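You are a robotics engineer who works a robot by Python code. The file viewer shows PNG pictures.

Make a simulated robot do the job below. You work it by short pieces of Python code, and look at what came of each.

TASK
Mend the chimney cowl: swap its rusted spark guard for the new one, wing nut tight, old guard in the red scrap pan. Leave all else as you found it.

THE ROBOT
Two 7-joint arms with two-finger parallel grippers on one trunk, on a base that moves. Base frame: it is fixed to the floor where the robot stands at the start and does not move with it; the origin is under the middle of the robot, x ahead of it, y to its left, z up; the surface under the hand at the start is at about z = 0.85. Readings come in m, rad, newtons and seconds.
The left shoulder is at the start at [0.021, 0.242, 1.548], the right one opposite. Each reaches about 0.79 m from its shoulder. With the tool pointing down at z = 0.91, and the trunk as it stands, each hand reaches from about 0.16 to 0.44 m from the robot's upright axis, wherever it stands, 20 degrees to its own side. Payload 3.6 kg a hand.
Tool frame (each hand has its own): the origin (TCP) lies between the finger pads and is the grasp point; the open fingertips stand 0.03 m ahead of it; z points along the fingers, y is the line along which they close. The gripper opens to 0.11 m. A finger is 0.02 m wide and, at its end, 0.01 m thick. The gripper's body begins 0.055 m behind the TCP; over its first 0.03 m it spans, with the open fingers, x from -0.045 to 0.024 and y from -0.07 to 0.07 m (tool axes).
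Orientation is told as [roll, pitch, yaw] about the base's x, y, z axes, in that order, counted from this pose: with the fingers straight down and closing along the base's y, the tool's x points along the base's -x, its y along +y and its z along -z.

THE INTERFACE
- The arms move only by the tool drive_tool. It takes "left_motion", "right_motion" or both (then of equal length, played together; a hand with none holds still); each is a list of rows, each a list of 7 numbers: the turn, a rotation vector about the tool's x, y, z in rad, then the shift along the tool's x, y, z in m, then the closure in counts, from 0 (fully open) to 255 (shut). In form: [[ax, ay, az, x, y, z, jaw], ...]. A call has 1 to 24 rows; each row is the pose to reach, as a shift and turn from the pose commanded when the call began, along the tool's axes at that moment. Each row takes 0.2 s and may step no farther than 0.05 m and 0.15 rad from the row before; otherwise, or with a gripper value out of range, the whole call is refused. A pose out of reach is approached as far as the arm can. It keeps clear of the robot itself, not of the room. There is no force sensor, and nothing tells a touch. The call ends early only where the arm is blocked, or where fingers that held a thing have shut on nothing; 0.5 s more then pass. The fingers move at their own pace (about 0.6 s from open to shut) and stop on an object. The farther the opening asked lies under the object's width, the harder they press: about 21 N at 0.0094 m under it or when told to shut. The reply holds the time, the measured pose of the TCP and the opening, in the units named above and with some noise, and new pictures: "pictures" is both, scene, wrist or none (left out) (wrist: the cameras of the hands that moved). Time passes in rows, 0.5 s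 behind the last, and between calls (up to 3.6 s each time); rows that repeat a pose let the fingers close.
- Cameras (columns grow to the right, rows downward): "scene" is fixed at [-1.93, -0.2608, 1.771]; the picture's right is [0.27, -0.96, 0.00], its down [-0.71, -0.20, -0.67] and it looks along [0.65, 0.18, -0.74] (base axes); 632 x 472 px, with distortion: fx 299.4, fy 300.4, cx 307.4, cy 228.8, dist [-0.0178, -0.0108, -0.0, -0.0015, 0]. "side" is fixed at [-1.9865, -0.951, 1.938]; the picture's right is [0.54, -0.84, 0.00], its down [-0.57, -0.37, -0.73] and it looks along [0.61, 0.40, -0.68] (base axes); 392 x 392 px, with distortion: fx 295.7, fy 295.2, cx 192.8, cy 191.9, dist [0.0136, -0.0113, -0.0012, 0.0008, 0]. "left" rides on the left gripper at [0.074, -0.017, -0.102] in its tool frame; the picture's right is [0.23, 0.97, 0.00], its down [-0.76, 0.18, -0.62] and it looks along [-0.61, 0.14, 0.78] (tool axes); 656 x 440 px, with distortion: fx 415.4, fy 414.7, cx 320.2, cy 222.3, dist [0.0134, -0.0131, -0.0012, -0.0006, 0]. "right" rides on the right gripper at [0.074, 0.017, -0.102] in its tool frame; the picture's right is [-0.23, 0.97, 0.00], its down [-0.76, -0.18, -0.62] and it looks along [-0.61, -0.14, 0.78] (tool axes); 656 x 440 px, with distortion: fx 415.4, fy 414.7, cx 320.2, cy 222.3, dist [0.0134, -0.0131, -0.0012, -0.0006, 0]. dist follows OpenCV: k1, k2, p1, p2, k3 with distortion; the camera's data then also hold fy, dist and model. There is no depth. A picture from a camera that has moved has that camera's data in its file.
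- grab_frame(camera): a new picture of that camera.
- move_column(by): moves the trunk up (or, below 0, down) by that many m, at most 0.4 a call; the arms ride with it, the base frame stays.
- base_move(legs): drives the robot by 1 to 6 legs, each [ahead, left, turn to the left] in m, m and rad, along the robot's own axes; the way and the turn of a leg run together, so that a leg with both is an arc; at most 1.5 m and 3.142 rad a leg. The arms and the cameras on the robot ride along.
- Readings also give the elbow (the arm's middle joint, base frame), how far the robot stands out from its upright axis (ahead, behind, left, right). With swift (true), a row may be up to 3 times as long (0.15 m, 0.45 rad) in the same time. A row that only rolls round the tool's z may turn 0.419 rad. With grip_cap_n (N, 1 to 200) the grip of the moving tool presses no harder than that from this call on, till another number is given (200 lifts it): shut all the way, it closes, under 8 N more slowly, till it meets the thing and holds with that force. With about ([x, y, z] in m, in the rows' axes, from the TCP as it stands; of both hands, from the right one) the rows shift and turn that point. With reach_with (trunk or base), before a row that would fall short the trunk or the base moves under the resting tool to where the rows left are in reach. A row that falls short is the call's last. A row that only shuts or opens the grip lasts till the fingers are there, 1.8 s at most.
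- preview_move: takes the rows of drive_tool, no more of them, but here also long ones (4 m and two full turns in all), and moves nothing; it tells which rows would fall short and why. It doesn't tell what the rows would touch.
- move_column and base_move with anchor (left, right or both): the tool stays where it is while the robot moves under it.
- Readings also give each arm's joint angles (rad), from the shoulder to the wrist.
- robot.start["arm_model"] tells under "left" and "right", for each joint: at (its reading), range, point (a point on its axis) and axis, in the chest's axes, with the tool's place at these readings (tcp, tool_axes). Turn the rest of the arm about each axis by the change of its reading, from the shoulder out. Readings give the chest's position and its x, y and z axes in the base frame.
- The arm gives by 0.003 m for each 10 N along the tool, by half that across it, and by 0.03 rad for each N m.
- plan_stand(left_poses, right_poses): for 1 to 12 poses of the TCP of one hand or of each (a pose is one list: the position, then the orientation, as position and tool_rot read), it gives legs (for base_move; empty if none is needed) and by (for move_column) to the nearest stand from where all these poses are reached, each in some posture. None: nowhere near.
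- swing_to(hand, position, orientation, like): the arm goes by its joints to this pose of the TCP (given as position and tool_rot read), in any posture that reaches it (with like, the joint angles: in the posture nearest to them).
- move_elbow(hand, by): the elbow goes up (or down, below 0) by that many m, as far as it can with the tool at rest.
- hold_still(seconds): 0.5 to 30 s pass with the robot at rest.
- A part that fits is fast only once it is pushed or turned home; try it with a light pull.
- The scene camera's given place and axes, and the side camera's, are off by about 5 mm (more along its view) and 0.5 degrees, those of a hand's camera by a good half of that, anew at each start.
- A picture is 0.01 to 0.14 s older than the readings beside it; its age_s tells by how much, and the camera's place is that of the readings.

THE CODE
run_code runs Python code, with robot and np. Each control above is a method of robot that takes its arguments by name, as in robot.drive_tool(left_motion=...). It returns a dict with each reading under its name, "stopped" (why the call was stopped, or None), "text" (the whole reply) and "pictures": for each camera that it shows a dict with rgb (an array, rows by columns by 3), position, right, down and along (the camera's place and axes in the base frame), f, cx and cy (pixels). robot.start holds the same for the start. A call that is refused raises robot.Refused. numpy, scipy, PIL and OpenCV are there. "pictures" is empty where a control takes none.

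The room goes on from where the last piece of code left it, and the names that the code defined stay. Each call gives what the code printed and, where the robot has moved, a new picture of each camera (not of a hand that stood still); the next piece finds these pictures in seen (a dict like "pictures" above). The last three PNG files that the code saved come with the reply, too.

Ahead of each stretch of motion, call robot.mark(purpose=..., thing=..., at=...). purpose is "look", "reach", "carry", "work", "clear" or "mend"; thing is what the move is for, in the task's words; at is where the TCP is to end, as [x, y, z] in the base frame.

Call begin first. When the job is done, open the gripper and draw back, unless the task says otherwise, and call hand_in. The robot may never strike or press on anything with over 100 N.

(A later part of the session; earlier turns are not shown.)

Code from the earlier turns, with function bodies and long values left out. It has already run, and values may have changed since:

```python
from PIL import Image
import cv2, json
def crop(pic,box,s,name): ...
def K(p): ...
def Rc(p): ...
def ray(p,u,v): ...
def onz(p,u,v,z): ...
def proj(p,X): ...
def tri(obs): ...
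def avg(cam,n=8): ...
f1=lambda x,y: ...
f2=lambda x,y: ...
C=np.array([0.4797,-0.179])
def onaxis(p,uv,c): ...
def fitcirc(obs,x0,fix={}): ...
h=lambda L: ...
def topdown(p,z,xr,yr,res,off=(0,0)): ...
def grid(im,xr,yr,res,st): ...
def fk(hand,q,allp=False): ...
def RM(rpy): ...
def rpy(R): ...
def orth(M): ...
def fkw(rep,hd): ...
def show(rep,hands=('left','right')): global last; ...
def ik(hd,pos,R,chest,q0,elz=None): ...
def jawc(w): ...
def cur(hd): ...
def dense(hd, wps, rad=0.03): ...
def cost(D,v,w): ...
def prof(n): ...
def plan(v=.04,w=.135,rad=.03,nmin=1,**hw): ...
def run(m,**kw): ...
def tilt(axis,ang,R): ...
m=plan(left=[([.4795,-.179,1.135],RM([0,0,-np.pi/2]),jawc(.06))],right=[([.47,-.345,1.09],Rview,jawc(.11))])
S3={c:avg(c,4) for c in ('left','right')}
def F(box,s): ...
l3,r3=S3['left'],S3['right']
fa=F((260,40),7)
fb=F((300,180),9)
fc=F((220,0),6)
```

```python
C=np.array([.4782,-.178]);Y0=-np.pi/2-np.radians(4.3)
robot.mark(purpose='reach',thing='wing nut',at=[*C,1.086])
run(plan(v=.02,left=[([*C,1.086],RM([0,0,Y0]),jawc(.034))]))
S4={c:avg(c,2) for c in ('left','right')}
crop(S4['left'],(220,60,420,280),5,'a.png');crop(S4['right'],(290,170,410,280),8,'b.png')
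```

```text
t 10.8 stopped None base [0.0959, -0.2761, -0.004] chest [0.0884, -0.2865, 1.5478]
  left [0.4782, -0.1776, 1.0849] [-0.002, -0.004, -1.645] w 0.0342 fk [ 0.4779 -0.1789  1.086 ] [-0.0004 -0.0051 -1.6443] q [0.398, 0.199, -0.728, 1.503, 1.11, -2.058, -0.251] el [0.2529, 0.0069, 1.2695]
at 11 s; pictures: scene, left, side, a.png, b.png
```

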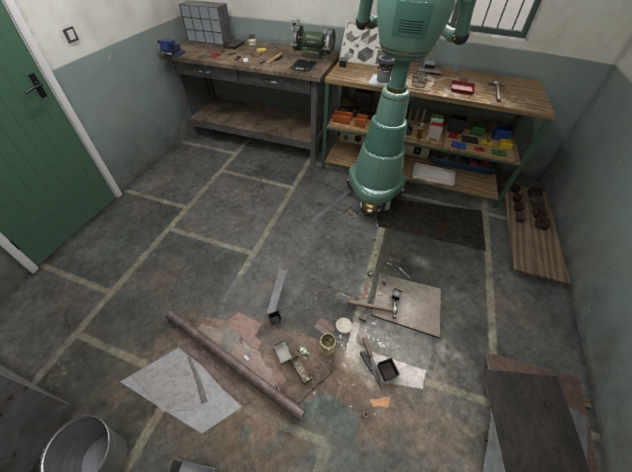

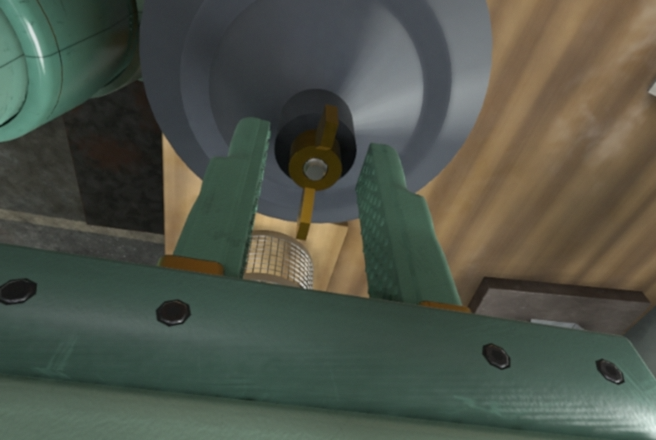

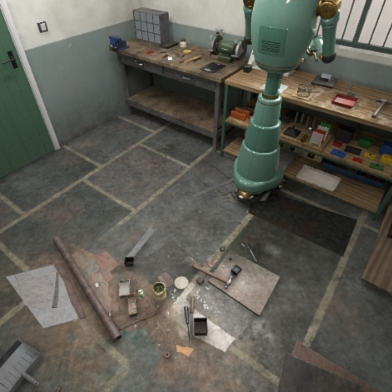

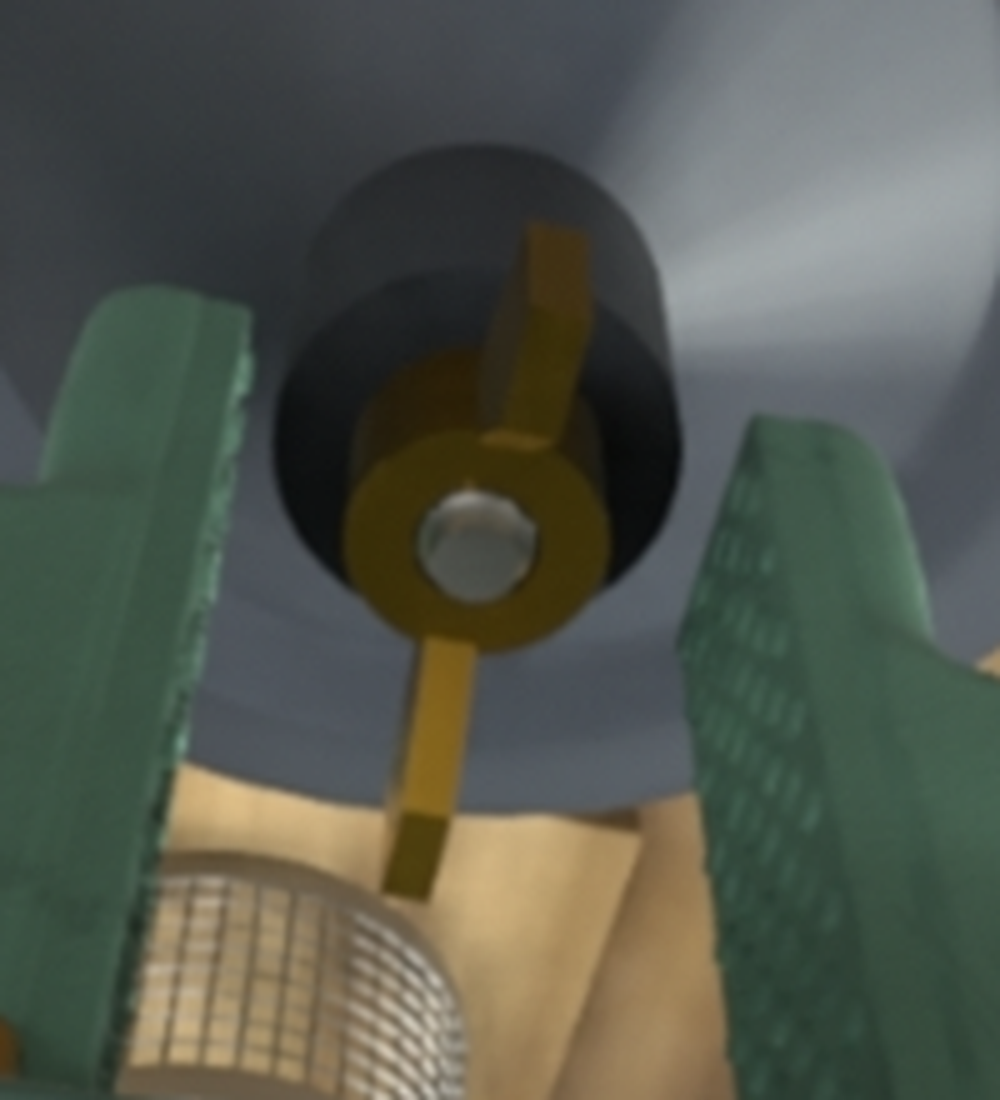

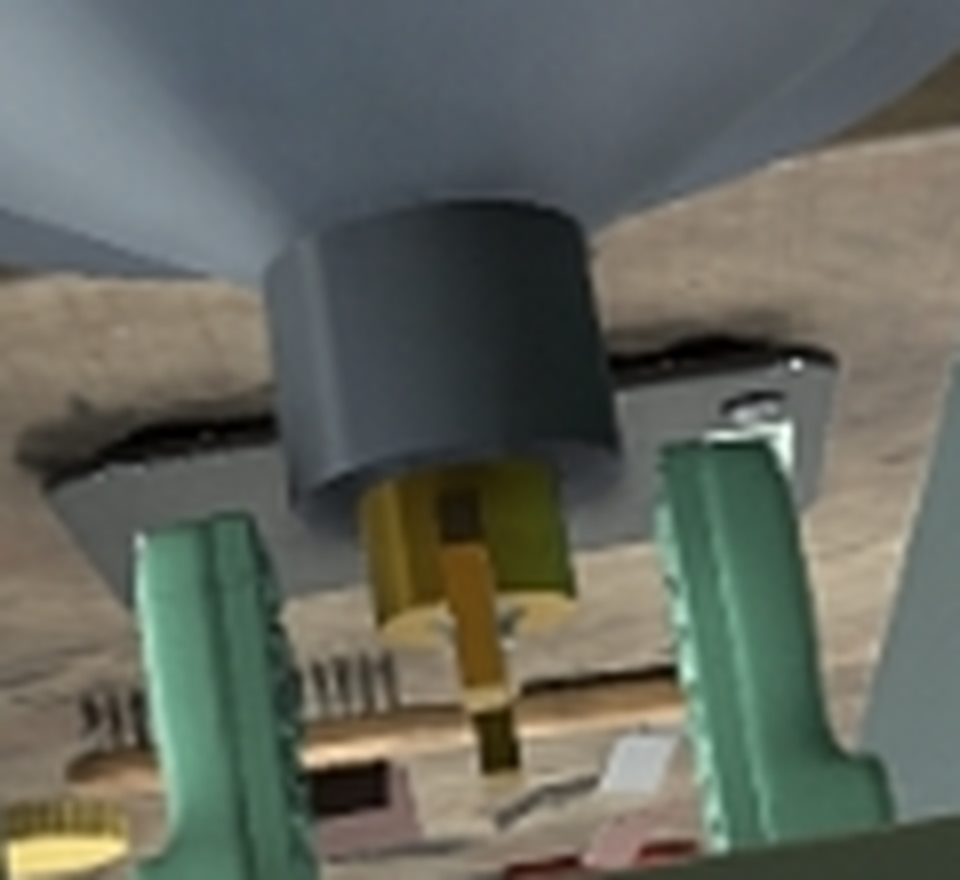

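```python
robot.mark(purpose='work',thing='wing nut',at=[*C,1.085])
rows=[[0,0,0,0,0.0003,0.001,255]]+[[0,0,-a,0,0.0003,0.001,255] for a in (0.0,.1,.25,.4)]
run({'left_motion':rows})
def look(n=2):
    global SS
    SS={c:avg(c,n) for c in ('left','right')}
    crop(SS['left'],(220,60,420,280),4,'a.png');crop(SS['right'],(290,170,410,280),7,'b.png');crop(SS['right'],(0,0,656,440),1,'c.png')
    return SS
S5=look()
```

```text
t 12.1 stopped None base [0.0959, -0.2761, -0.004] chest [0.0884, -0.2889, 1.5474]
  left [0.4782, -0.1772, 1.0846] [0.003, 0.0, -1.249] w 0.0168 fk [ 0.4792 -0.18    1.0857] [ 0.0032 -0.0007 -1.2497] q [0.36, 0.152, -0.651, 1.501, 1.052, -2.094, 0.101] el [0.2435, -0.004, 1.265]
at 12 s; pictures: scene, left, side, a.png, b.png, c.png
```

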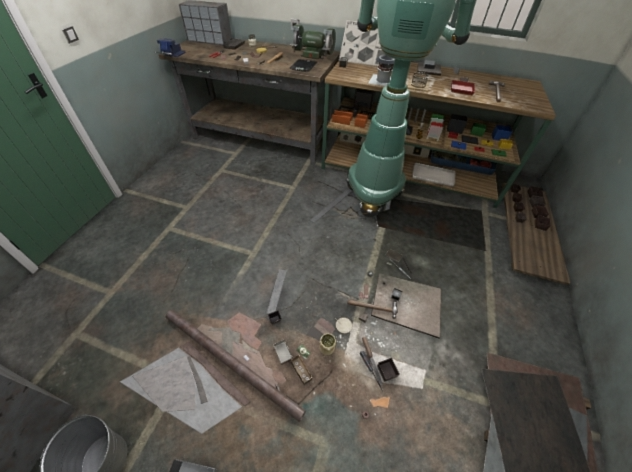

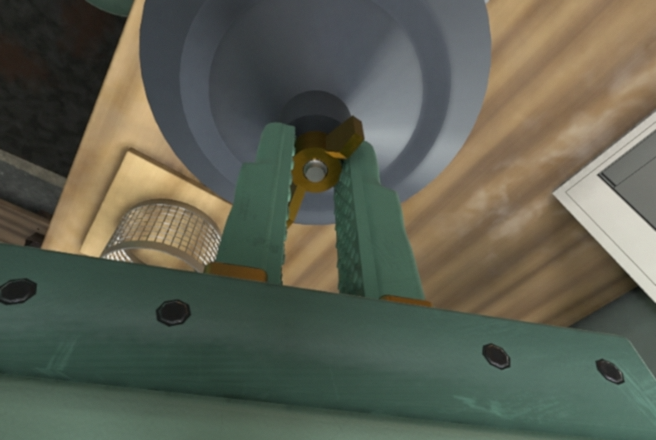

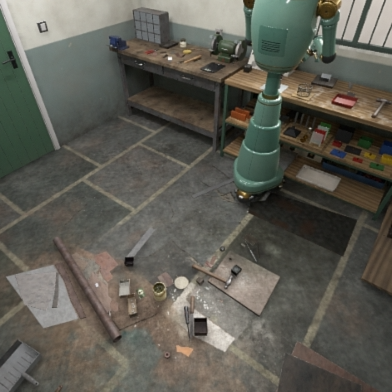

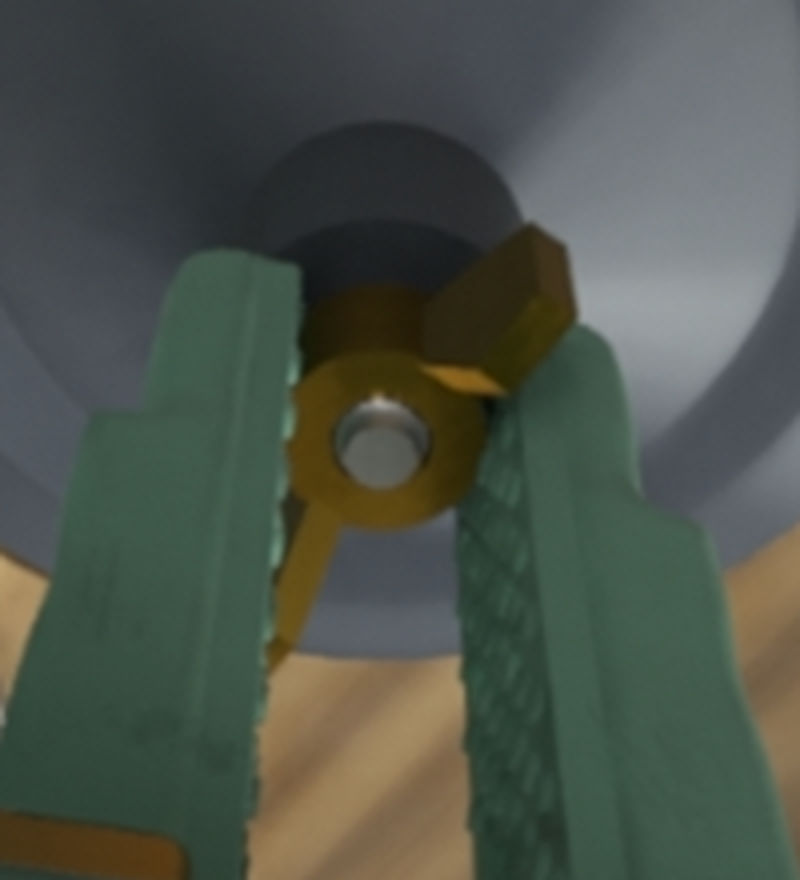

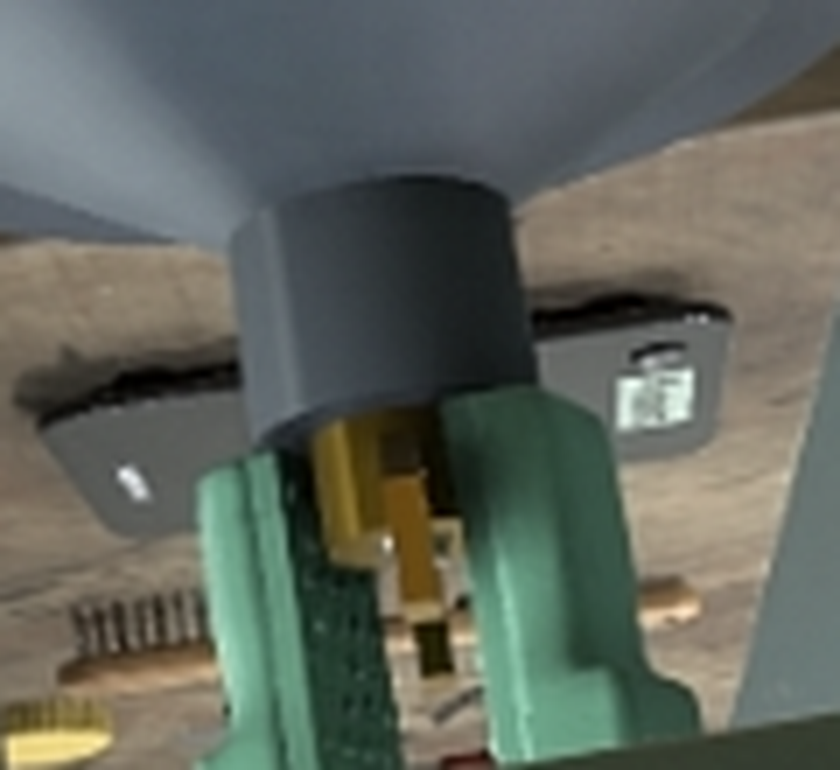

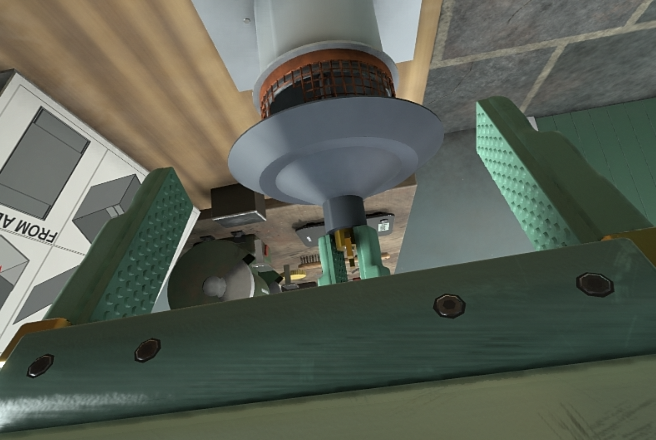

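```python
run({'left_motion':[[0,0,-a,0,0,0,255] for a in (.12,.25,.38,.5)]})
S6=look()
```

```text
t 13.2 stopped None base [0.0959, -0.2761, -0.004] chest [0.0893, -0.287, 1.5476]
  left [0.4782, -0.1771, 1.0845] [0.004, -0.001, -0.747] w 0.0175 fk [ 0.4789 -0.1772  1.085 ] [ 0.0048 -0.0005 -0.7475] q [0.304, 0.077, -0.539, 1.504, 0.96, -2.136, 0.531] el [0.2303, -0.024, 1.2554]
at 13 s; pictures: scene, left, side, a.png, b.png, c.png
```

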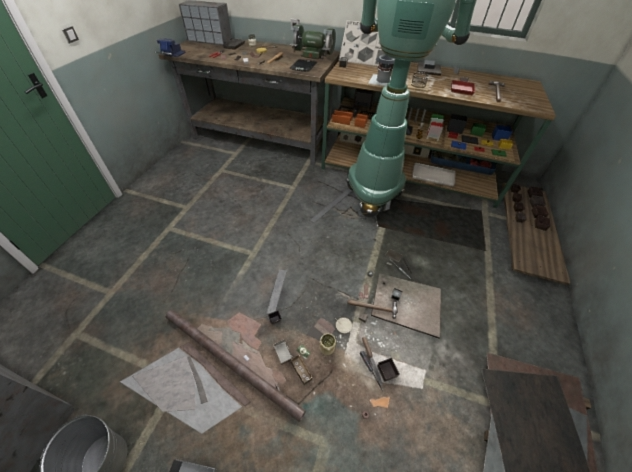

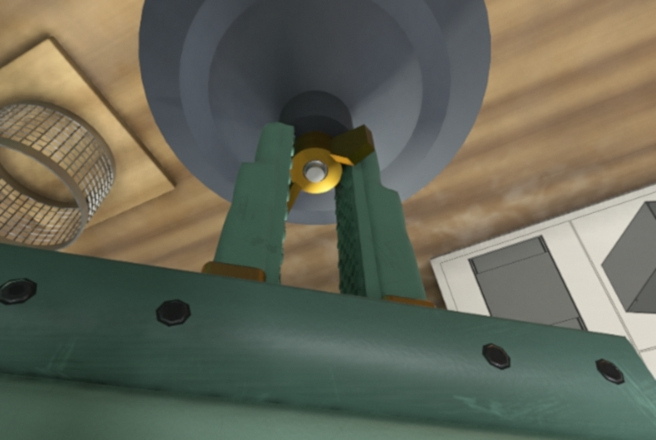

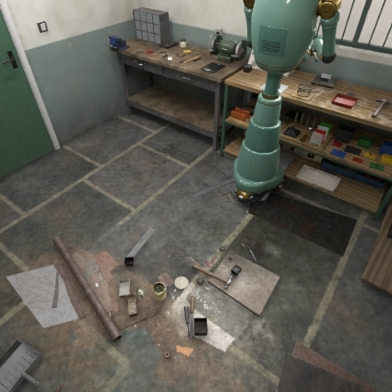

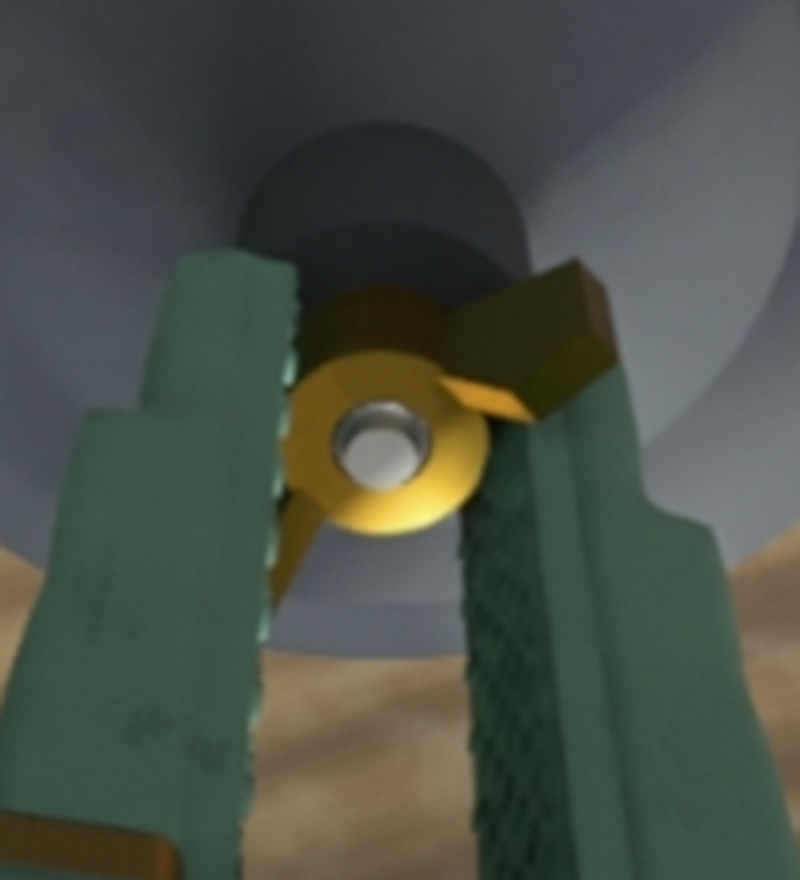

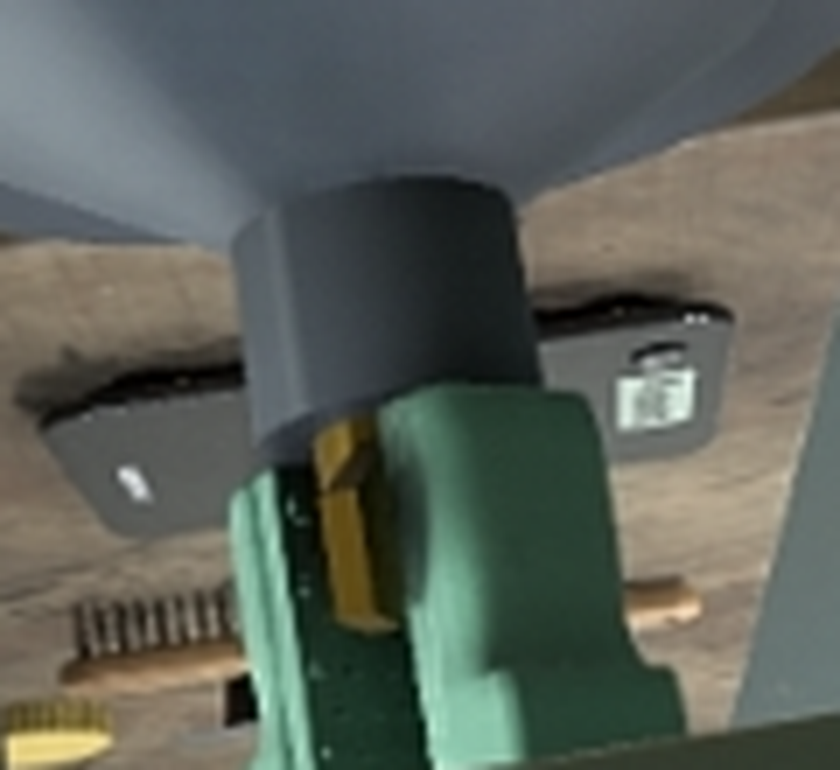

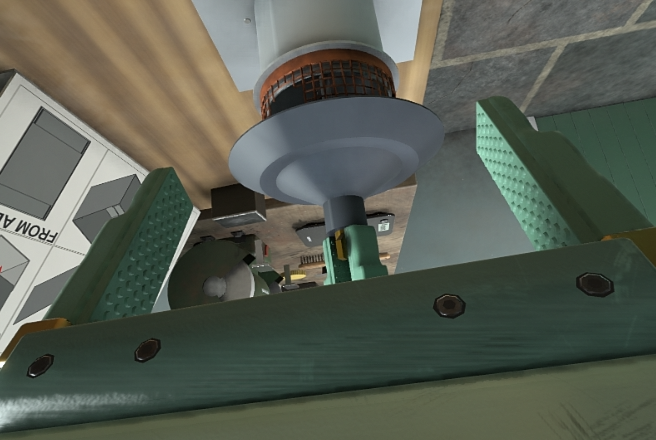

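```python
def spin(a,dz,jaw,step=.38):
    # a>0: anticlockwise seen from above; dz>0: up
    n=1
    while prof(n)[1]*step<abs(a):n+=1
    return [[0,0,-a*s,0,0,-dz*s,jaw] for s in prof(n)[0]]
rows=spin(2.4,.0008,255)
print(robot.preview_move(left_motion=rows)['text'])
run({'left_motion':rows})
S7=look()
```

```text
every row is in reach
t 15.3 stopped None base [0.0959, -0.2761, -0.004] chest [0.0874, -0.2883, 1.5488]
  left [0.4797, -0.1785, 1.086] [0.0, 0.0, 1.663] w 0.0175 fk [ 0.4776 -0.1784  1.0862] [ 0.0006 -0.0019  1.6625] q [0.225, -0.106, -0.307, 1.499, 0.733, -2.173, 2.744] el [0.2103, -0.0815, 1.2551]
at 15 s; pictures: scene, left, side, a.png, b.png, c.png
```

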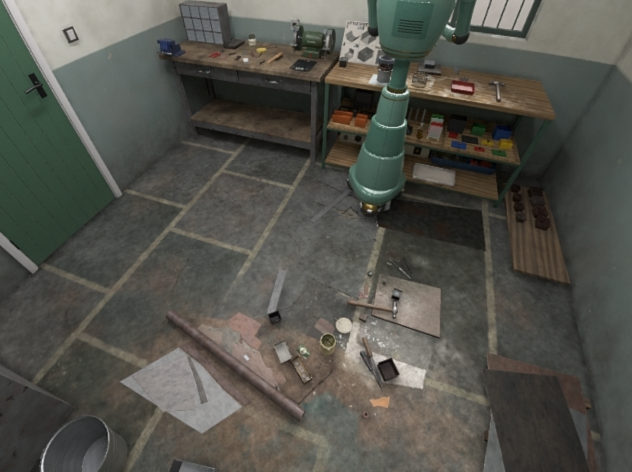

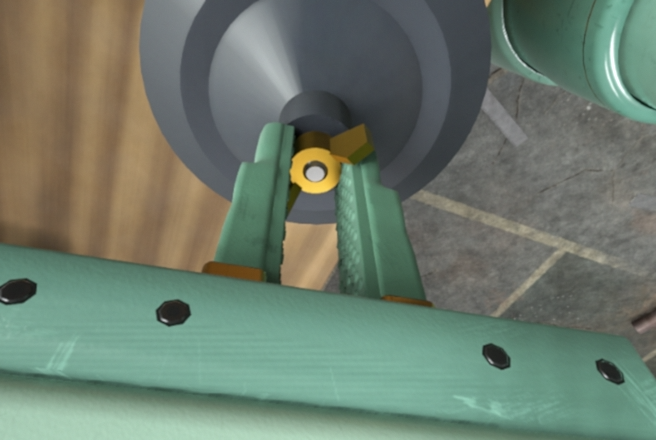

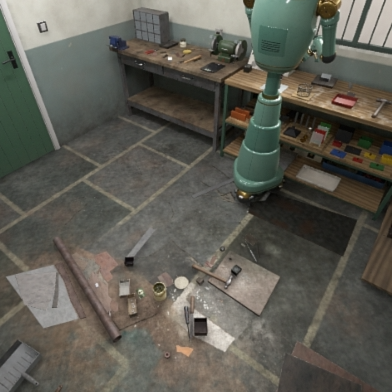

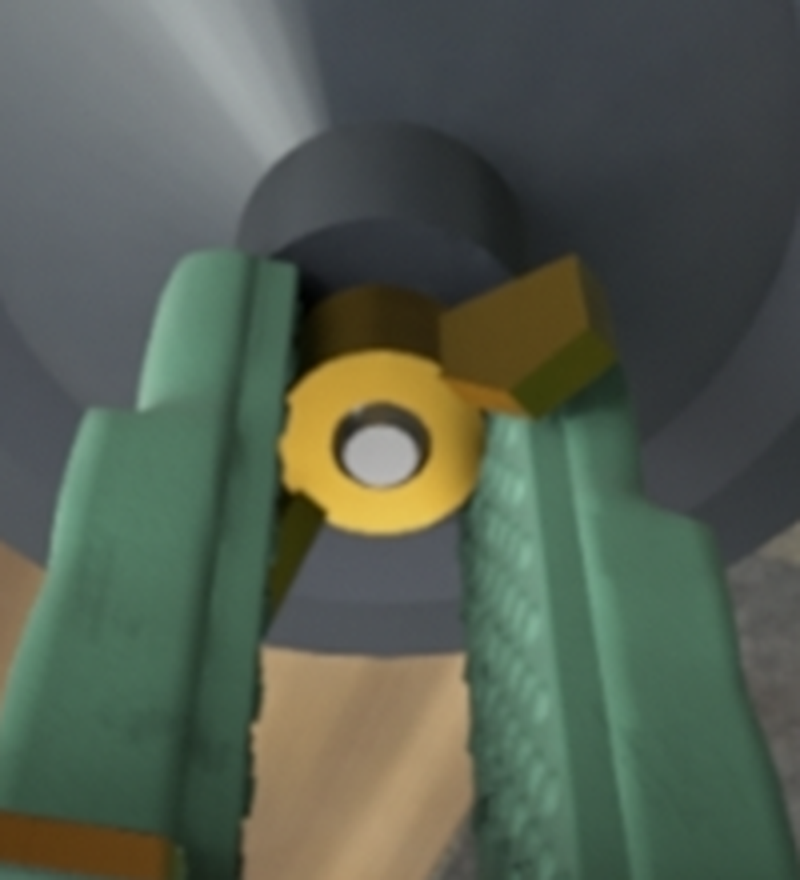

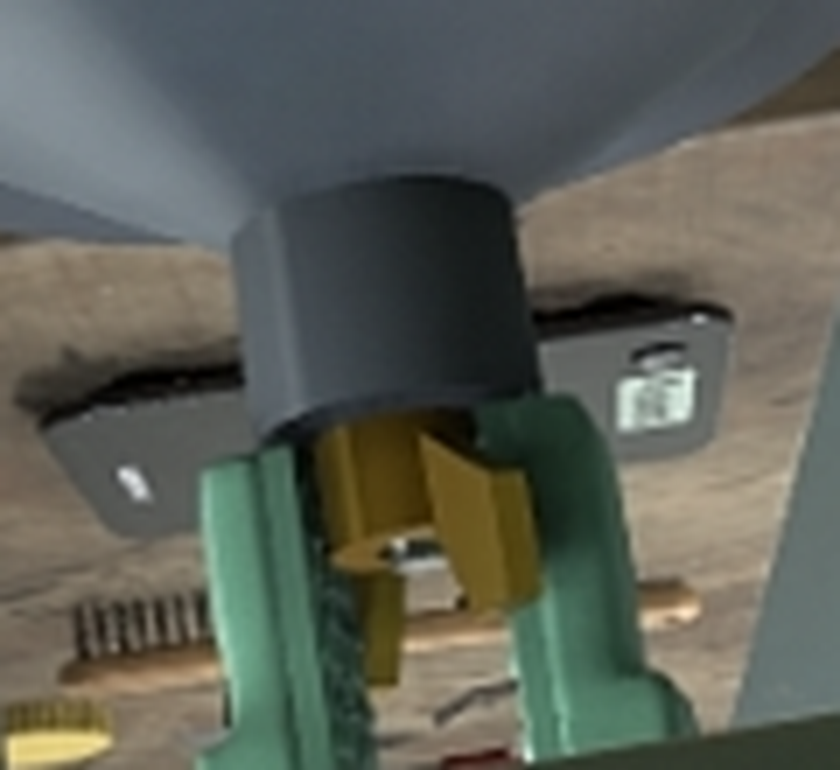

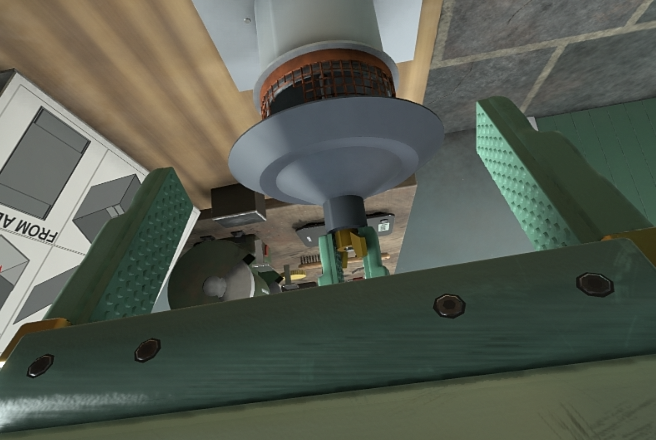

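```python
JO=round(jawc(.058))
def regrip(a,dz=0,dxy=(0,0)):
    rows=[[0,0,0,0,0,0,JO]]+spin(a,dz,JO)
    n=len(rows)
    for i in range(1,n): rows[i][3]=dxy[0]*i/(n-1);rows[i][4]=dxy[1]*i/(n-1)
    rows.append(rows[-1][:6]+[255]);return run({'left_motion':rows})
regrip(-4.14,-.0003)
Sa=look(1);crop(Sa['left'],(220,60,420,280),4,'d.png')
run({'left_motion':spin(4.14,.0022,255)})
S8=look();crop(Sa['left'],(220,60,420,280),4,'c.png')
NUT=2.7+4.14
```

```text
t 19.5 stopped None base [0.0959, -0.2761, -0.004] chest [0.0879, -0.2885, 1.5488]
  left [0.4802, -0.1784, 1.0857] [0.001, -0.001, -2.484] w 0.0169 fk [ 0.4782 -0.1792  1.0862] [ 0.0006 -0.001  -2.4828] q [0.621, 0.365, -1.103, 1.499, 1.292, -1.833, -0.963] el [0.3001, 0.0462, 1.3107]
t 22.5 stopped None base [0.0959, -0.2761, -0.004] chest [0.0902, -0.2874, 1.5477]
  left [0.4802, -0.1795, 1.0853] [0.0, 0.003, 1.657] w 0.0168 fk [ 0.4808 -0.1787  1.086 ] [0.0006 0.0007 1.6569] q [0.232, -0.093, -0.325, 1.499, 0.756, -2.175, 2.758] el [0.2104, -0.0753, 1.251]
at 22 s; pictures: scene, side, a.png, b.png, c.png
```

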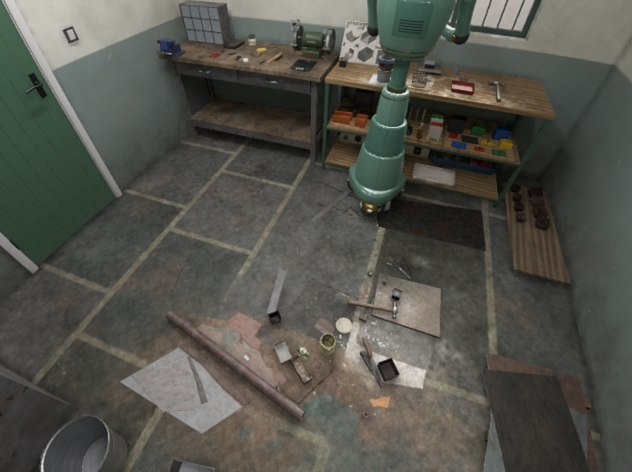

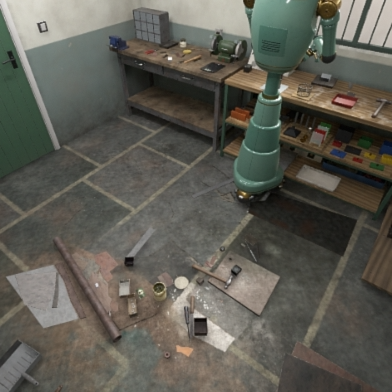

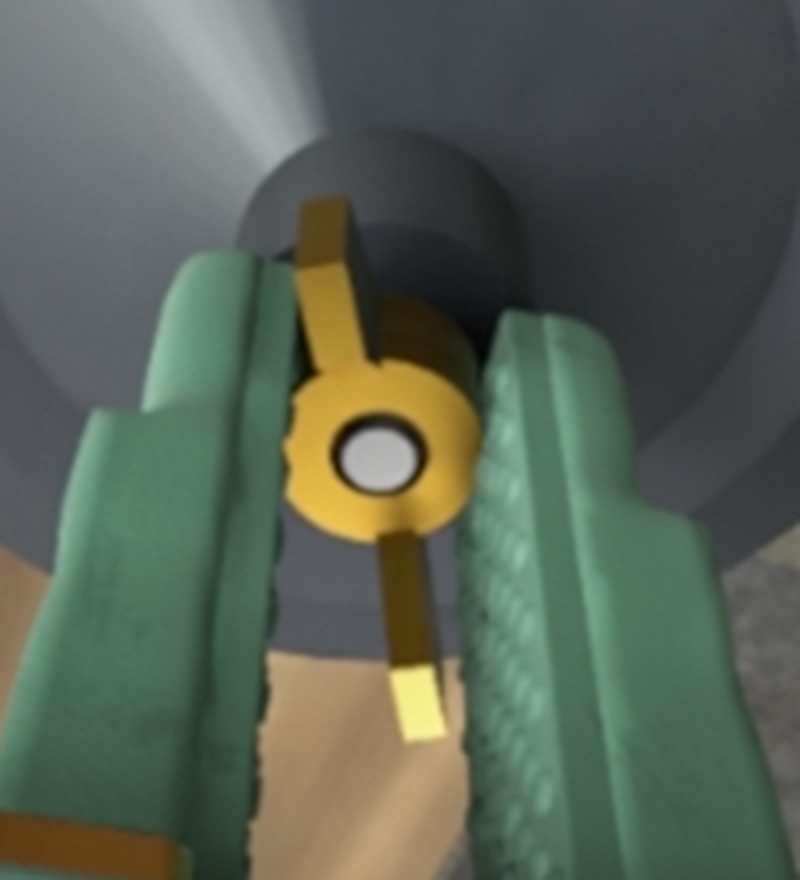

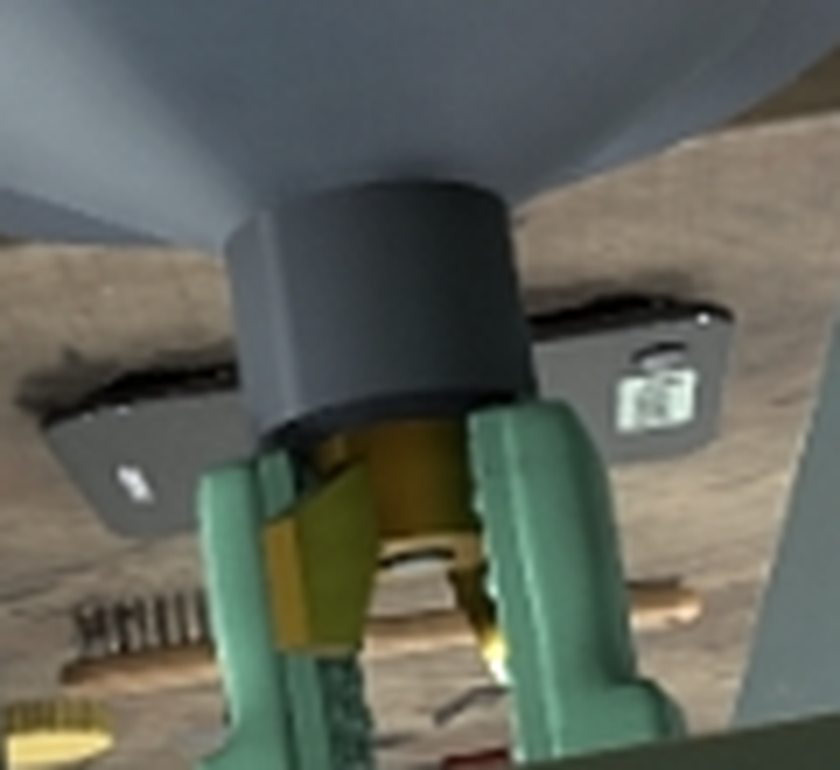

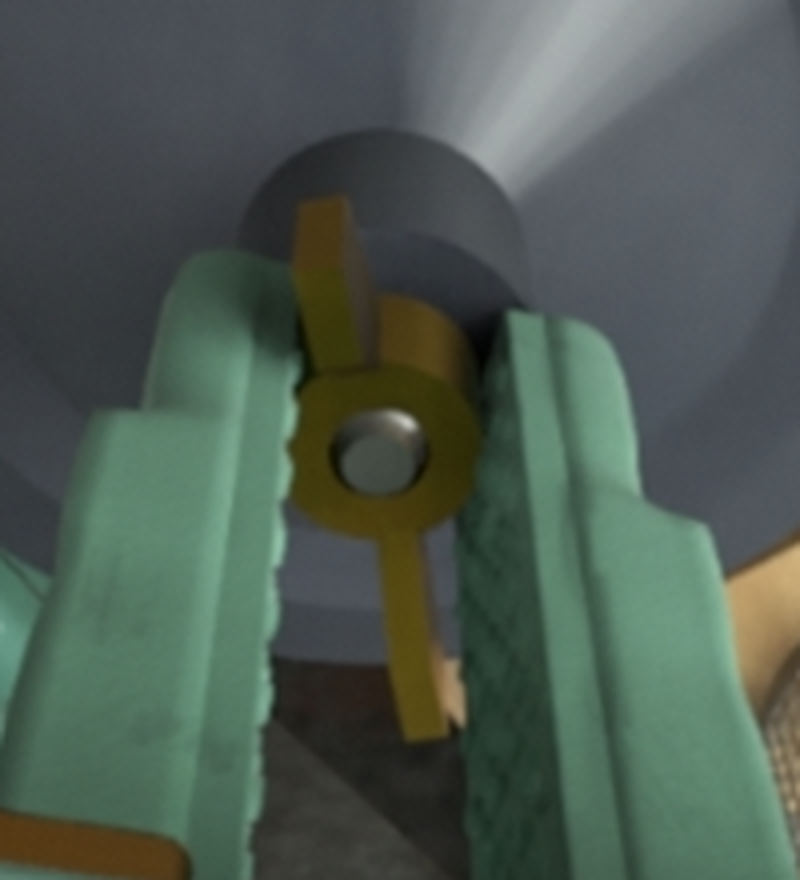

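```python
def shift(pa,pb,box):
    a=cv2.cvtColor(pa['rgb'],cv2.COLOR_RGB2GRAY).astype(np.float32);b=cv2.cvtColor(pb['rgb'],cv2.COLOR_RGB2GRAY).astype(np.float32)
    x0,y0,x1,y1=box;W=np.array([[1,0,x0],[0,1,y0]],np.float32)
    try: c,W=cv2.findTransformECC(a[y0:y1,x0:x1].copy(),b,W,cv2.MOTION_TRANSLATION,(3,100,1e-5),None,3)
    except Exception as e: return None
    return (W[:,2]-[x0,y0]).round(2)
B=dict(plL=(222,72,250,100),plR=(400,45,425,72),rimL=(222,140,250,180),rimR=(420,110,450,150),knob=(315,188,375,215),bg=(10,100,90,220),flange=(270,35,380,60))
for n,S in dict(S5=S5,S6=S6,S7=S7,Sa=Sa,S8=S8).items(): print(n,{k:list(map(float,shift(S4['right'],S['right'],b))) for k,b in B.items()})
ims=[np.array(Image.fromarray(S['right']['rgb']).crop((320,210,380,275)).resize((480,520),Image.LANCZOS)) for S in (S4,S7,S8)]
Image.fromarray(np.hstack(ims)).save('a.png')
```

```text
S5 {'plL': [-0.18, -0.03], 'plR': [-0.23, 0.1], 'rimL': [-0.04, 0.21], 'rimR': [-0.47, 0.07], 'knob': [-0.24, 0.06], 'bg': [0.04, 0.02], 'flange': [-0.4, 0.29]}
S6 {'plL': [0.16, 0.1], 'plR': [-0.01, 0.16], 'rimL': [0.47, 0.26], 'rimR': [-0.05, -0.22], 'knob': [0.28, 0.03], 'bg': [0.33, 0.17], 'flange': [-0.0, 0.4]}
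S7 {'plL': [0.04, -0.12], 'plR': [0.18, 0.17], 'rimL': [0.35, 0.14], 'rimR': [0.05, 0.18], 'knob': [0.24, -0.0], 'bg': [0.35, -0.07], 'flange': [0.34, 0.18]}
Sa {'plL': [0.1, 0.16], 'plR': [0.12, 0.26], 'rimL': [0.39, 0.43], 'rimR': [-0.12, 0.28], 'knob': [0.11, 0.23], 'bg': [0.46, 0.22], 'flange': [-0.17, 0.51]}
S8 {'plL': [-0.28, 0.27], 'plR': [-0.29, 0.37], 'rimL': [-0.13, 0.45], 'rimR': [-0.97, 0.41], 'knob': [-0.46, 0.27], 'bg': [0.75, 0.35], 'flange': [-0.59, 0.77]}
at 22 s; pictures: a.png
```

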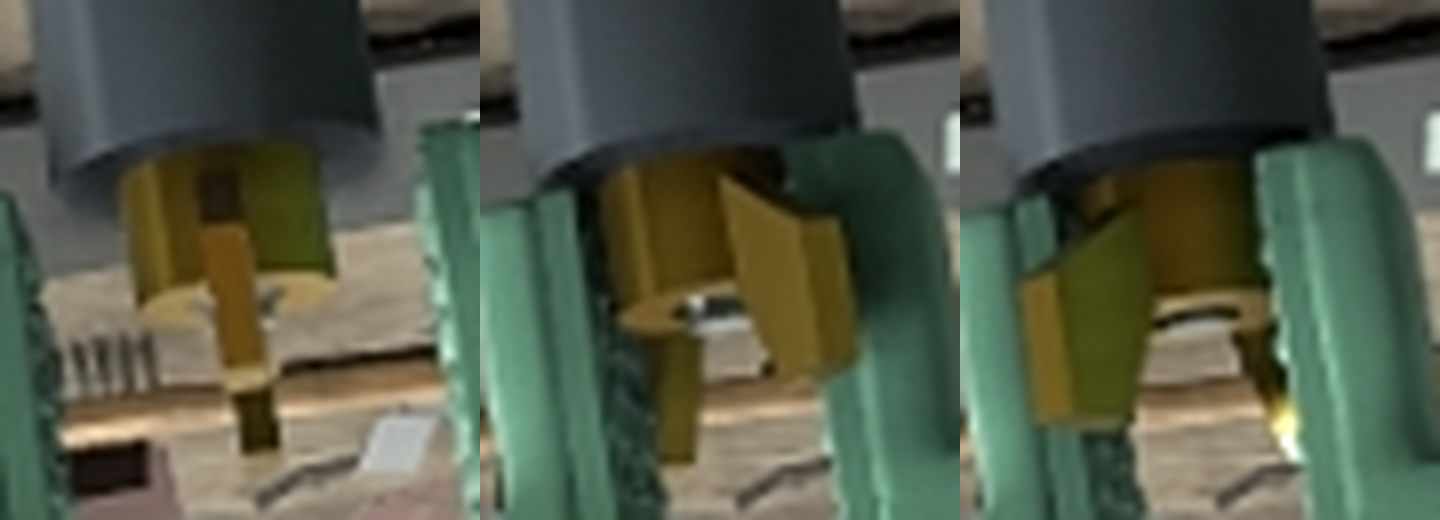

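```python
def strip(L):
    ims=[np.array(Image.fromarray(S['right']['rgb']).crop((320,210,380,280)).resize((420,490),Image.LANCZOS)) for S in L]
    im2=[np.array(Image.fromarray(S['left']['rgb']).crop((245,80,385,250)).resize((420,510),Image.LANCZOS)) for S in L]
    Image.fromarray(np.vstack([np.hstack(ims),np.hstack(im2)])).save('s.png')
def snap(n=2): return {c:avg(c,n) for c in ('left','right')}
regrip(-5.48,-.0012)
Sa=snap()
run({'left_motion':spin(5.48,.0026,255)})
S9=snap();NUT+=5.48;strip([S8,Sa,S9])
print({k:list(map(float,shift(S4['right'],S9['right'],b))) for k,b in B.items()})
```

```text
t 27.4 stopped None base [0.0959, -0.2761, -0.004] chest [0.0891, -0.2869, 1.5474]
  left [0.4802, -0.1792, 1.0854] [0.001, 0.0, 2.456] w 0.0169 fk [ 0.4796 -0.1776  1.0855] [-0.002  -0.0007  2.4561] q [0.712, 0.4, -1.241, 1.501, 1.342, -1.747, -2.274] el [0.3155, 0.0603, 1.3266]
t 31.2 stopped None base [0.0959, -0.2761, -0.004] chest [0.0888, -0.2875, 1.5471]
  left [0.4806, -0.1787, 1.0869] [0.002, 0.001, 1.659] w 0.0168 fk [ 0.479  -0.1789  1.0873] [ 0.0009 -0.0005  1.6601] q [0.236, -0.082, -0.339, 1.506, 0.777, -2.187, 2.782] el [0.2127, -0.073, 1.2499]
{'plL': [0.05, 0.38], 'plR': [0.1, 0.41], 'rimL': [0.34, 0.73], 'rimR': [-0.53, 0.3], 'knob': [0.1, 0.43], 'bg': [1.01, 0.46], 'flange': [-0.06, 0.83]}
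at 31 s; pictures: scene, side, s.png
```

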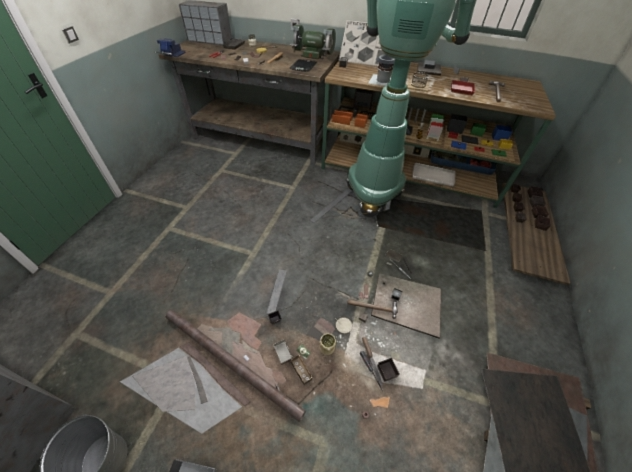

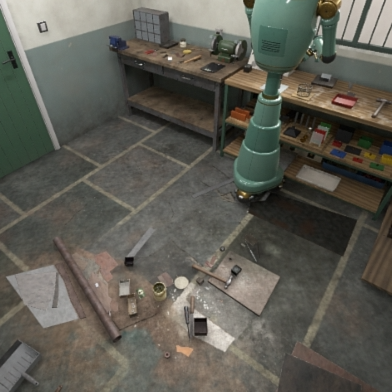

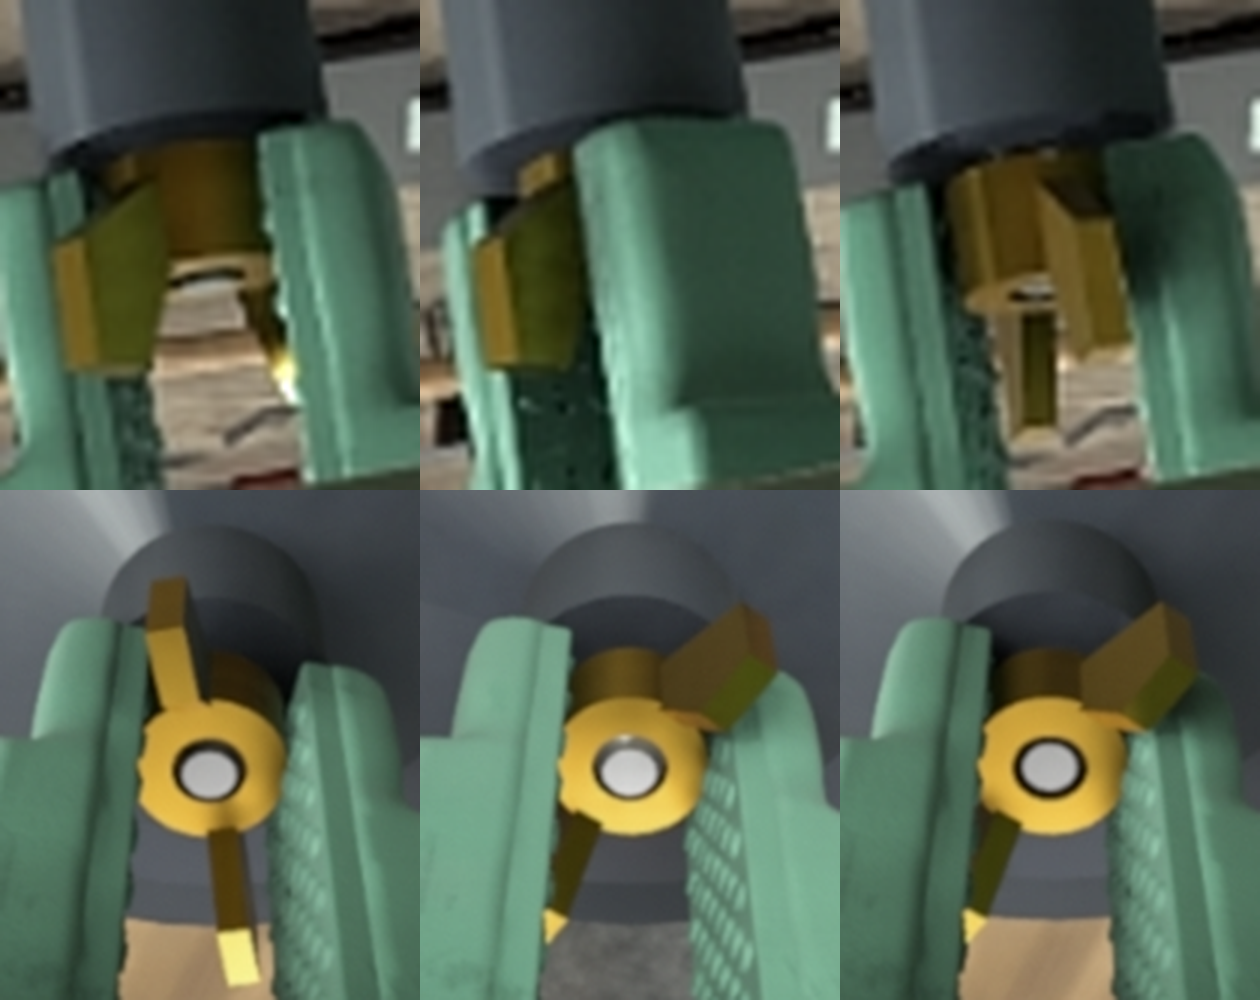

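```python
regrip(-3.94,-.0006)
Sa=snap()
run({'left_motion':spin(3.94,.0028,255)})
S10=snap();NUT+=3.94;strip([S9,Sa,S10])
print({k:list(map(float,shift(S4['right'],S10['right'],b))) for k,b in B.items()})
```

```text
t 35.3 stopped None base [0.0958, -0.2761, -0.004] chest [0.0882, -0.2875, 1.5481]
  left [0.4801, -0.1795, 1.0877] [0.003, 0.004, -2.282] w 0.0169 fk [ 0.4781 -0.179   1.0885] [ 0.0007  0.0033 -2.2833] q [0.607, 0.358, -1.079, 1.51, 1.286, -1.862, -0.756] el [0.2972, 0.0474, 1.3041]
t 38.3 stopped None base [0.0959, -0.2761, -0.004] chest [0.0905, -0.2865, 1.5473]
  left [0.4807, -0.1781, 1.0902] [-0.002, -0.002, 1.66] w 0.0168 fk [ 0.4813 -0.1764  1.0892] [-0.0016 -0.0011  1.6621] q [0.234, -0.086, -0.33, 1.513, 0.773, -2.194, 2.779] el [0.2117, -0.0745, 1.2521]
{'plL': [-0.46, 1.15], 'plR': [-0.53, 0.82], 'rimL': [-0.42, 1.23], 'rimR': [-1.96, 0.98], 'knob': [-0.86, 0.9], 'bg': [1.03, 0.83], 'flange': [-1.12, 1.76]}
at 38 s; pictures: scene, side, s.png
```

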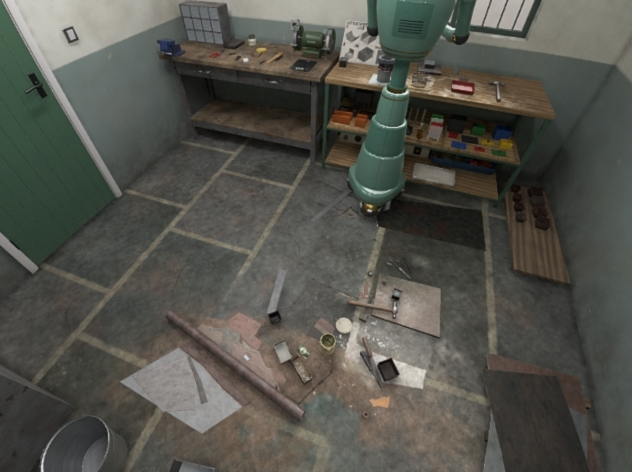

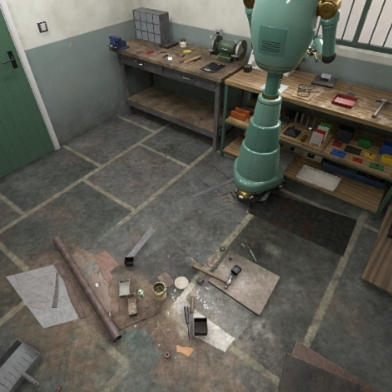

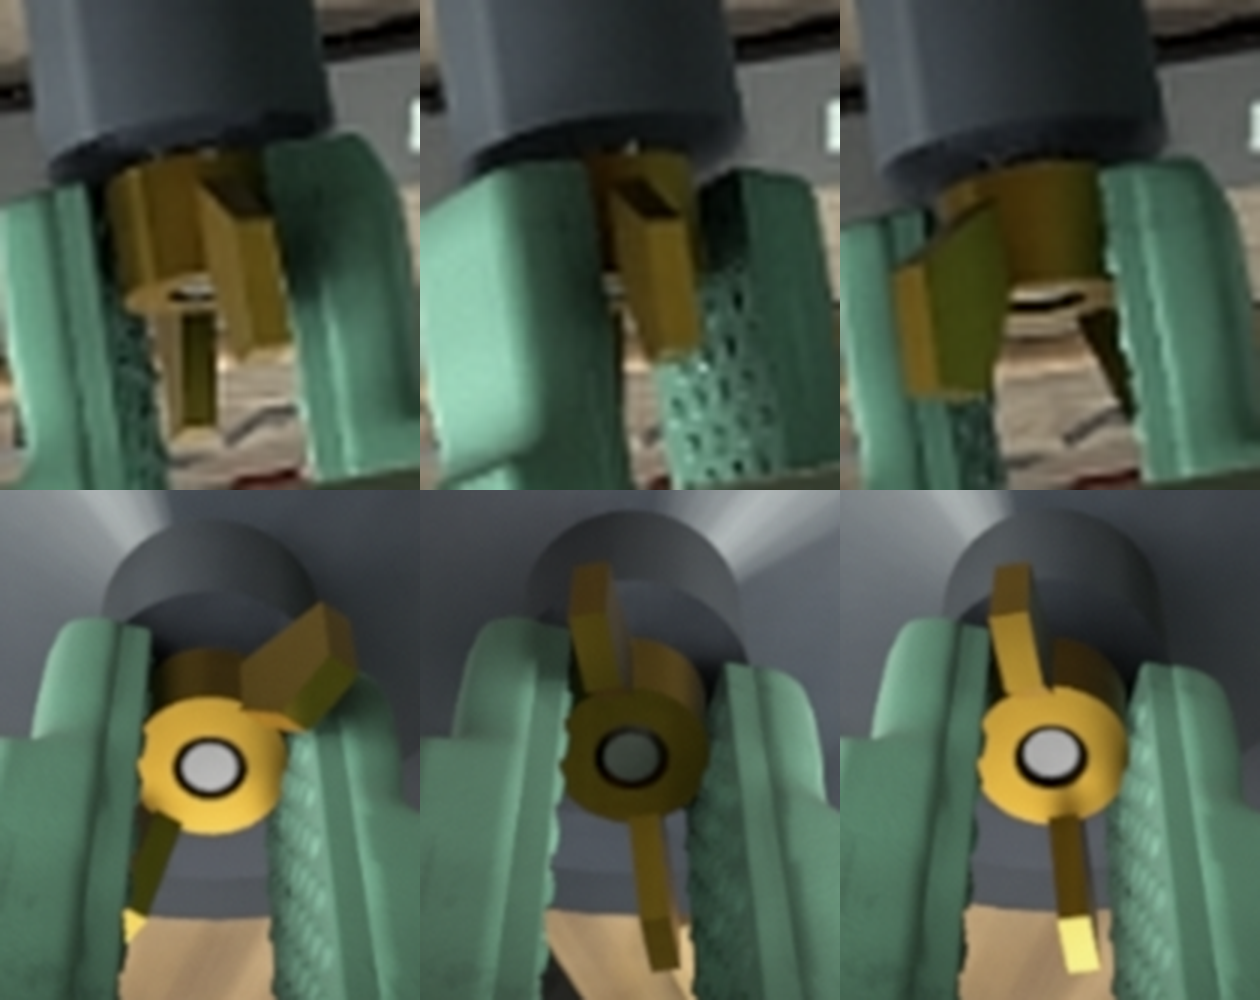

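```python
regrip(-5.48,-.0026)
Sa=snap()
run({'left_motion':spin(5.48,.0032,255)})
S11=snap();NUT+=5.48;strip([S10,Sa,S11])
print({k:list(map(float,shift(S4['right'],S11['right'],b))) for k,b in B.items()})
```

```text
t 43.2 stopped None base [0.0959, -0.2761, -0.004] chest [0.0901, -0.2867, 1.548]
  left [0.4792, -0.1778, 1.0882] [-0.007, 0.001, 2.462] w 0.0169 fk [ 0.4808 -0.1774  1.0887] [-0.0068  0.0013  2.4604] q [0.707, 0.4, -1.23, 1.511, 1.339, -1.763, -2.262] el [0.3152, 0.0599, 1.3271]
t 47.0 stopped None base [0.0959, -0.2761, -0.004] chest [0.0904, -0.2865, 1.5479]
  left [0.4796, -0.1767, 1.0888] [-0.001, -0.003, 1.662] w 0.0168 fk [ 0.4801 -0.1765  1.0898] [-0.0014 -0.0022  1.6598] q [0.229, -0.091, -0.325, 1.517, 0.766, -2.197, 2.773] el [0.2096, -0.0754, 1.2525]
{'plL': [0.82, 1.38], 'plR': [0.54, 0.82], 'rimL': [0.78, 1.66], 'rimR': [-1.22, 0.97], 'knob': [0.15, 0.92], 'bg': [0.68, 0.72], 'flange': [0.29, 2.08]}
at 47 s; pictures: scene, side, s.png
```

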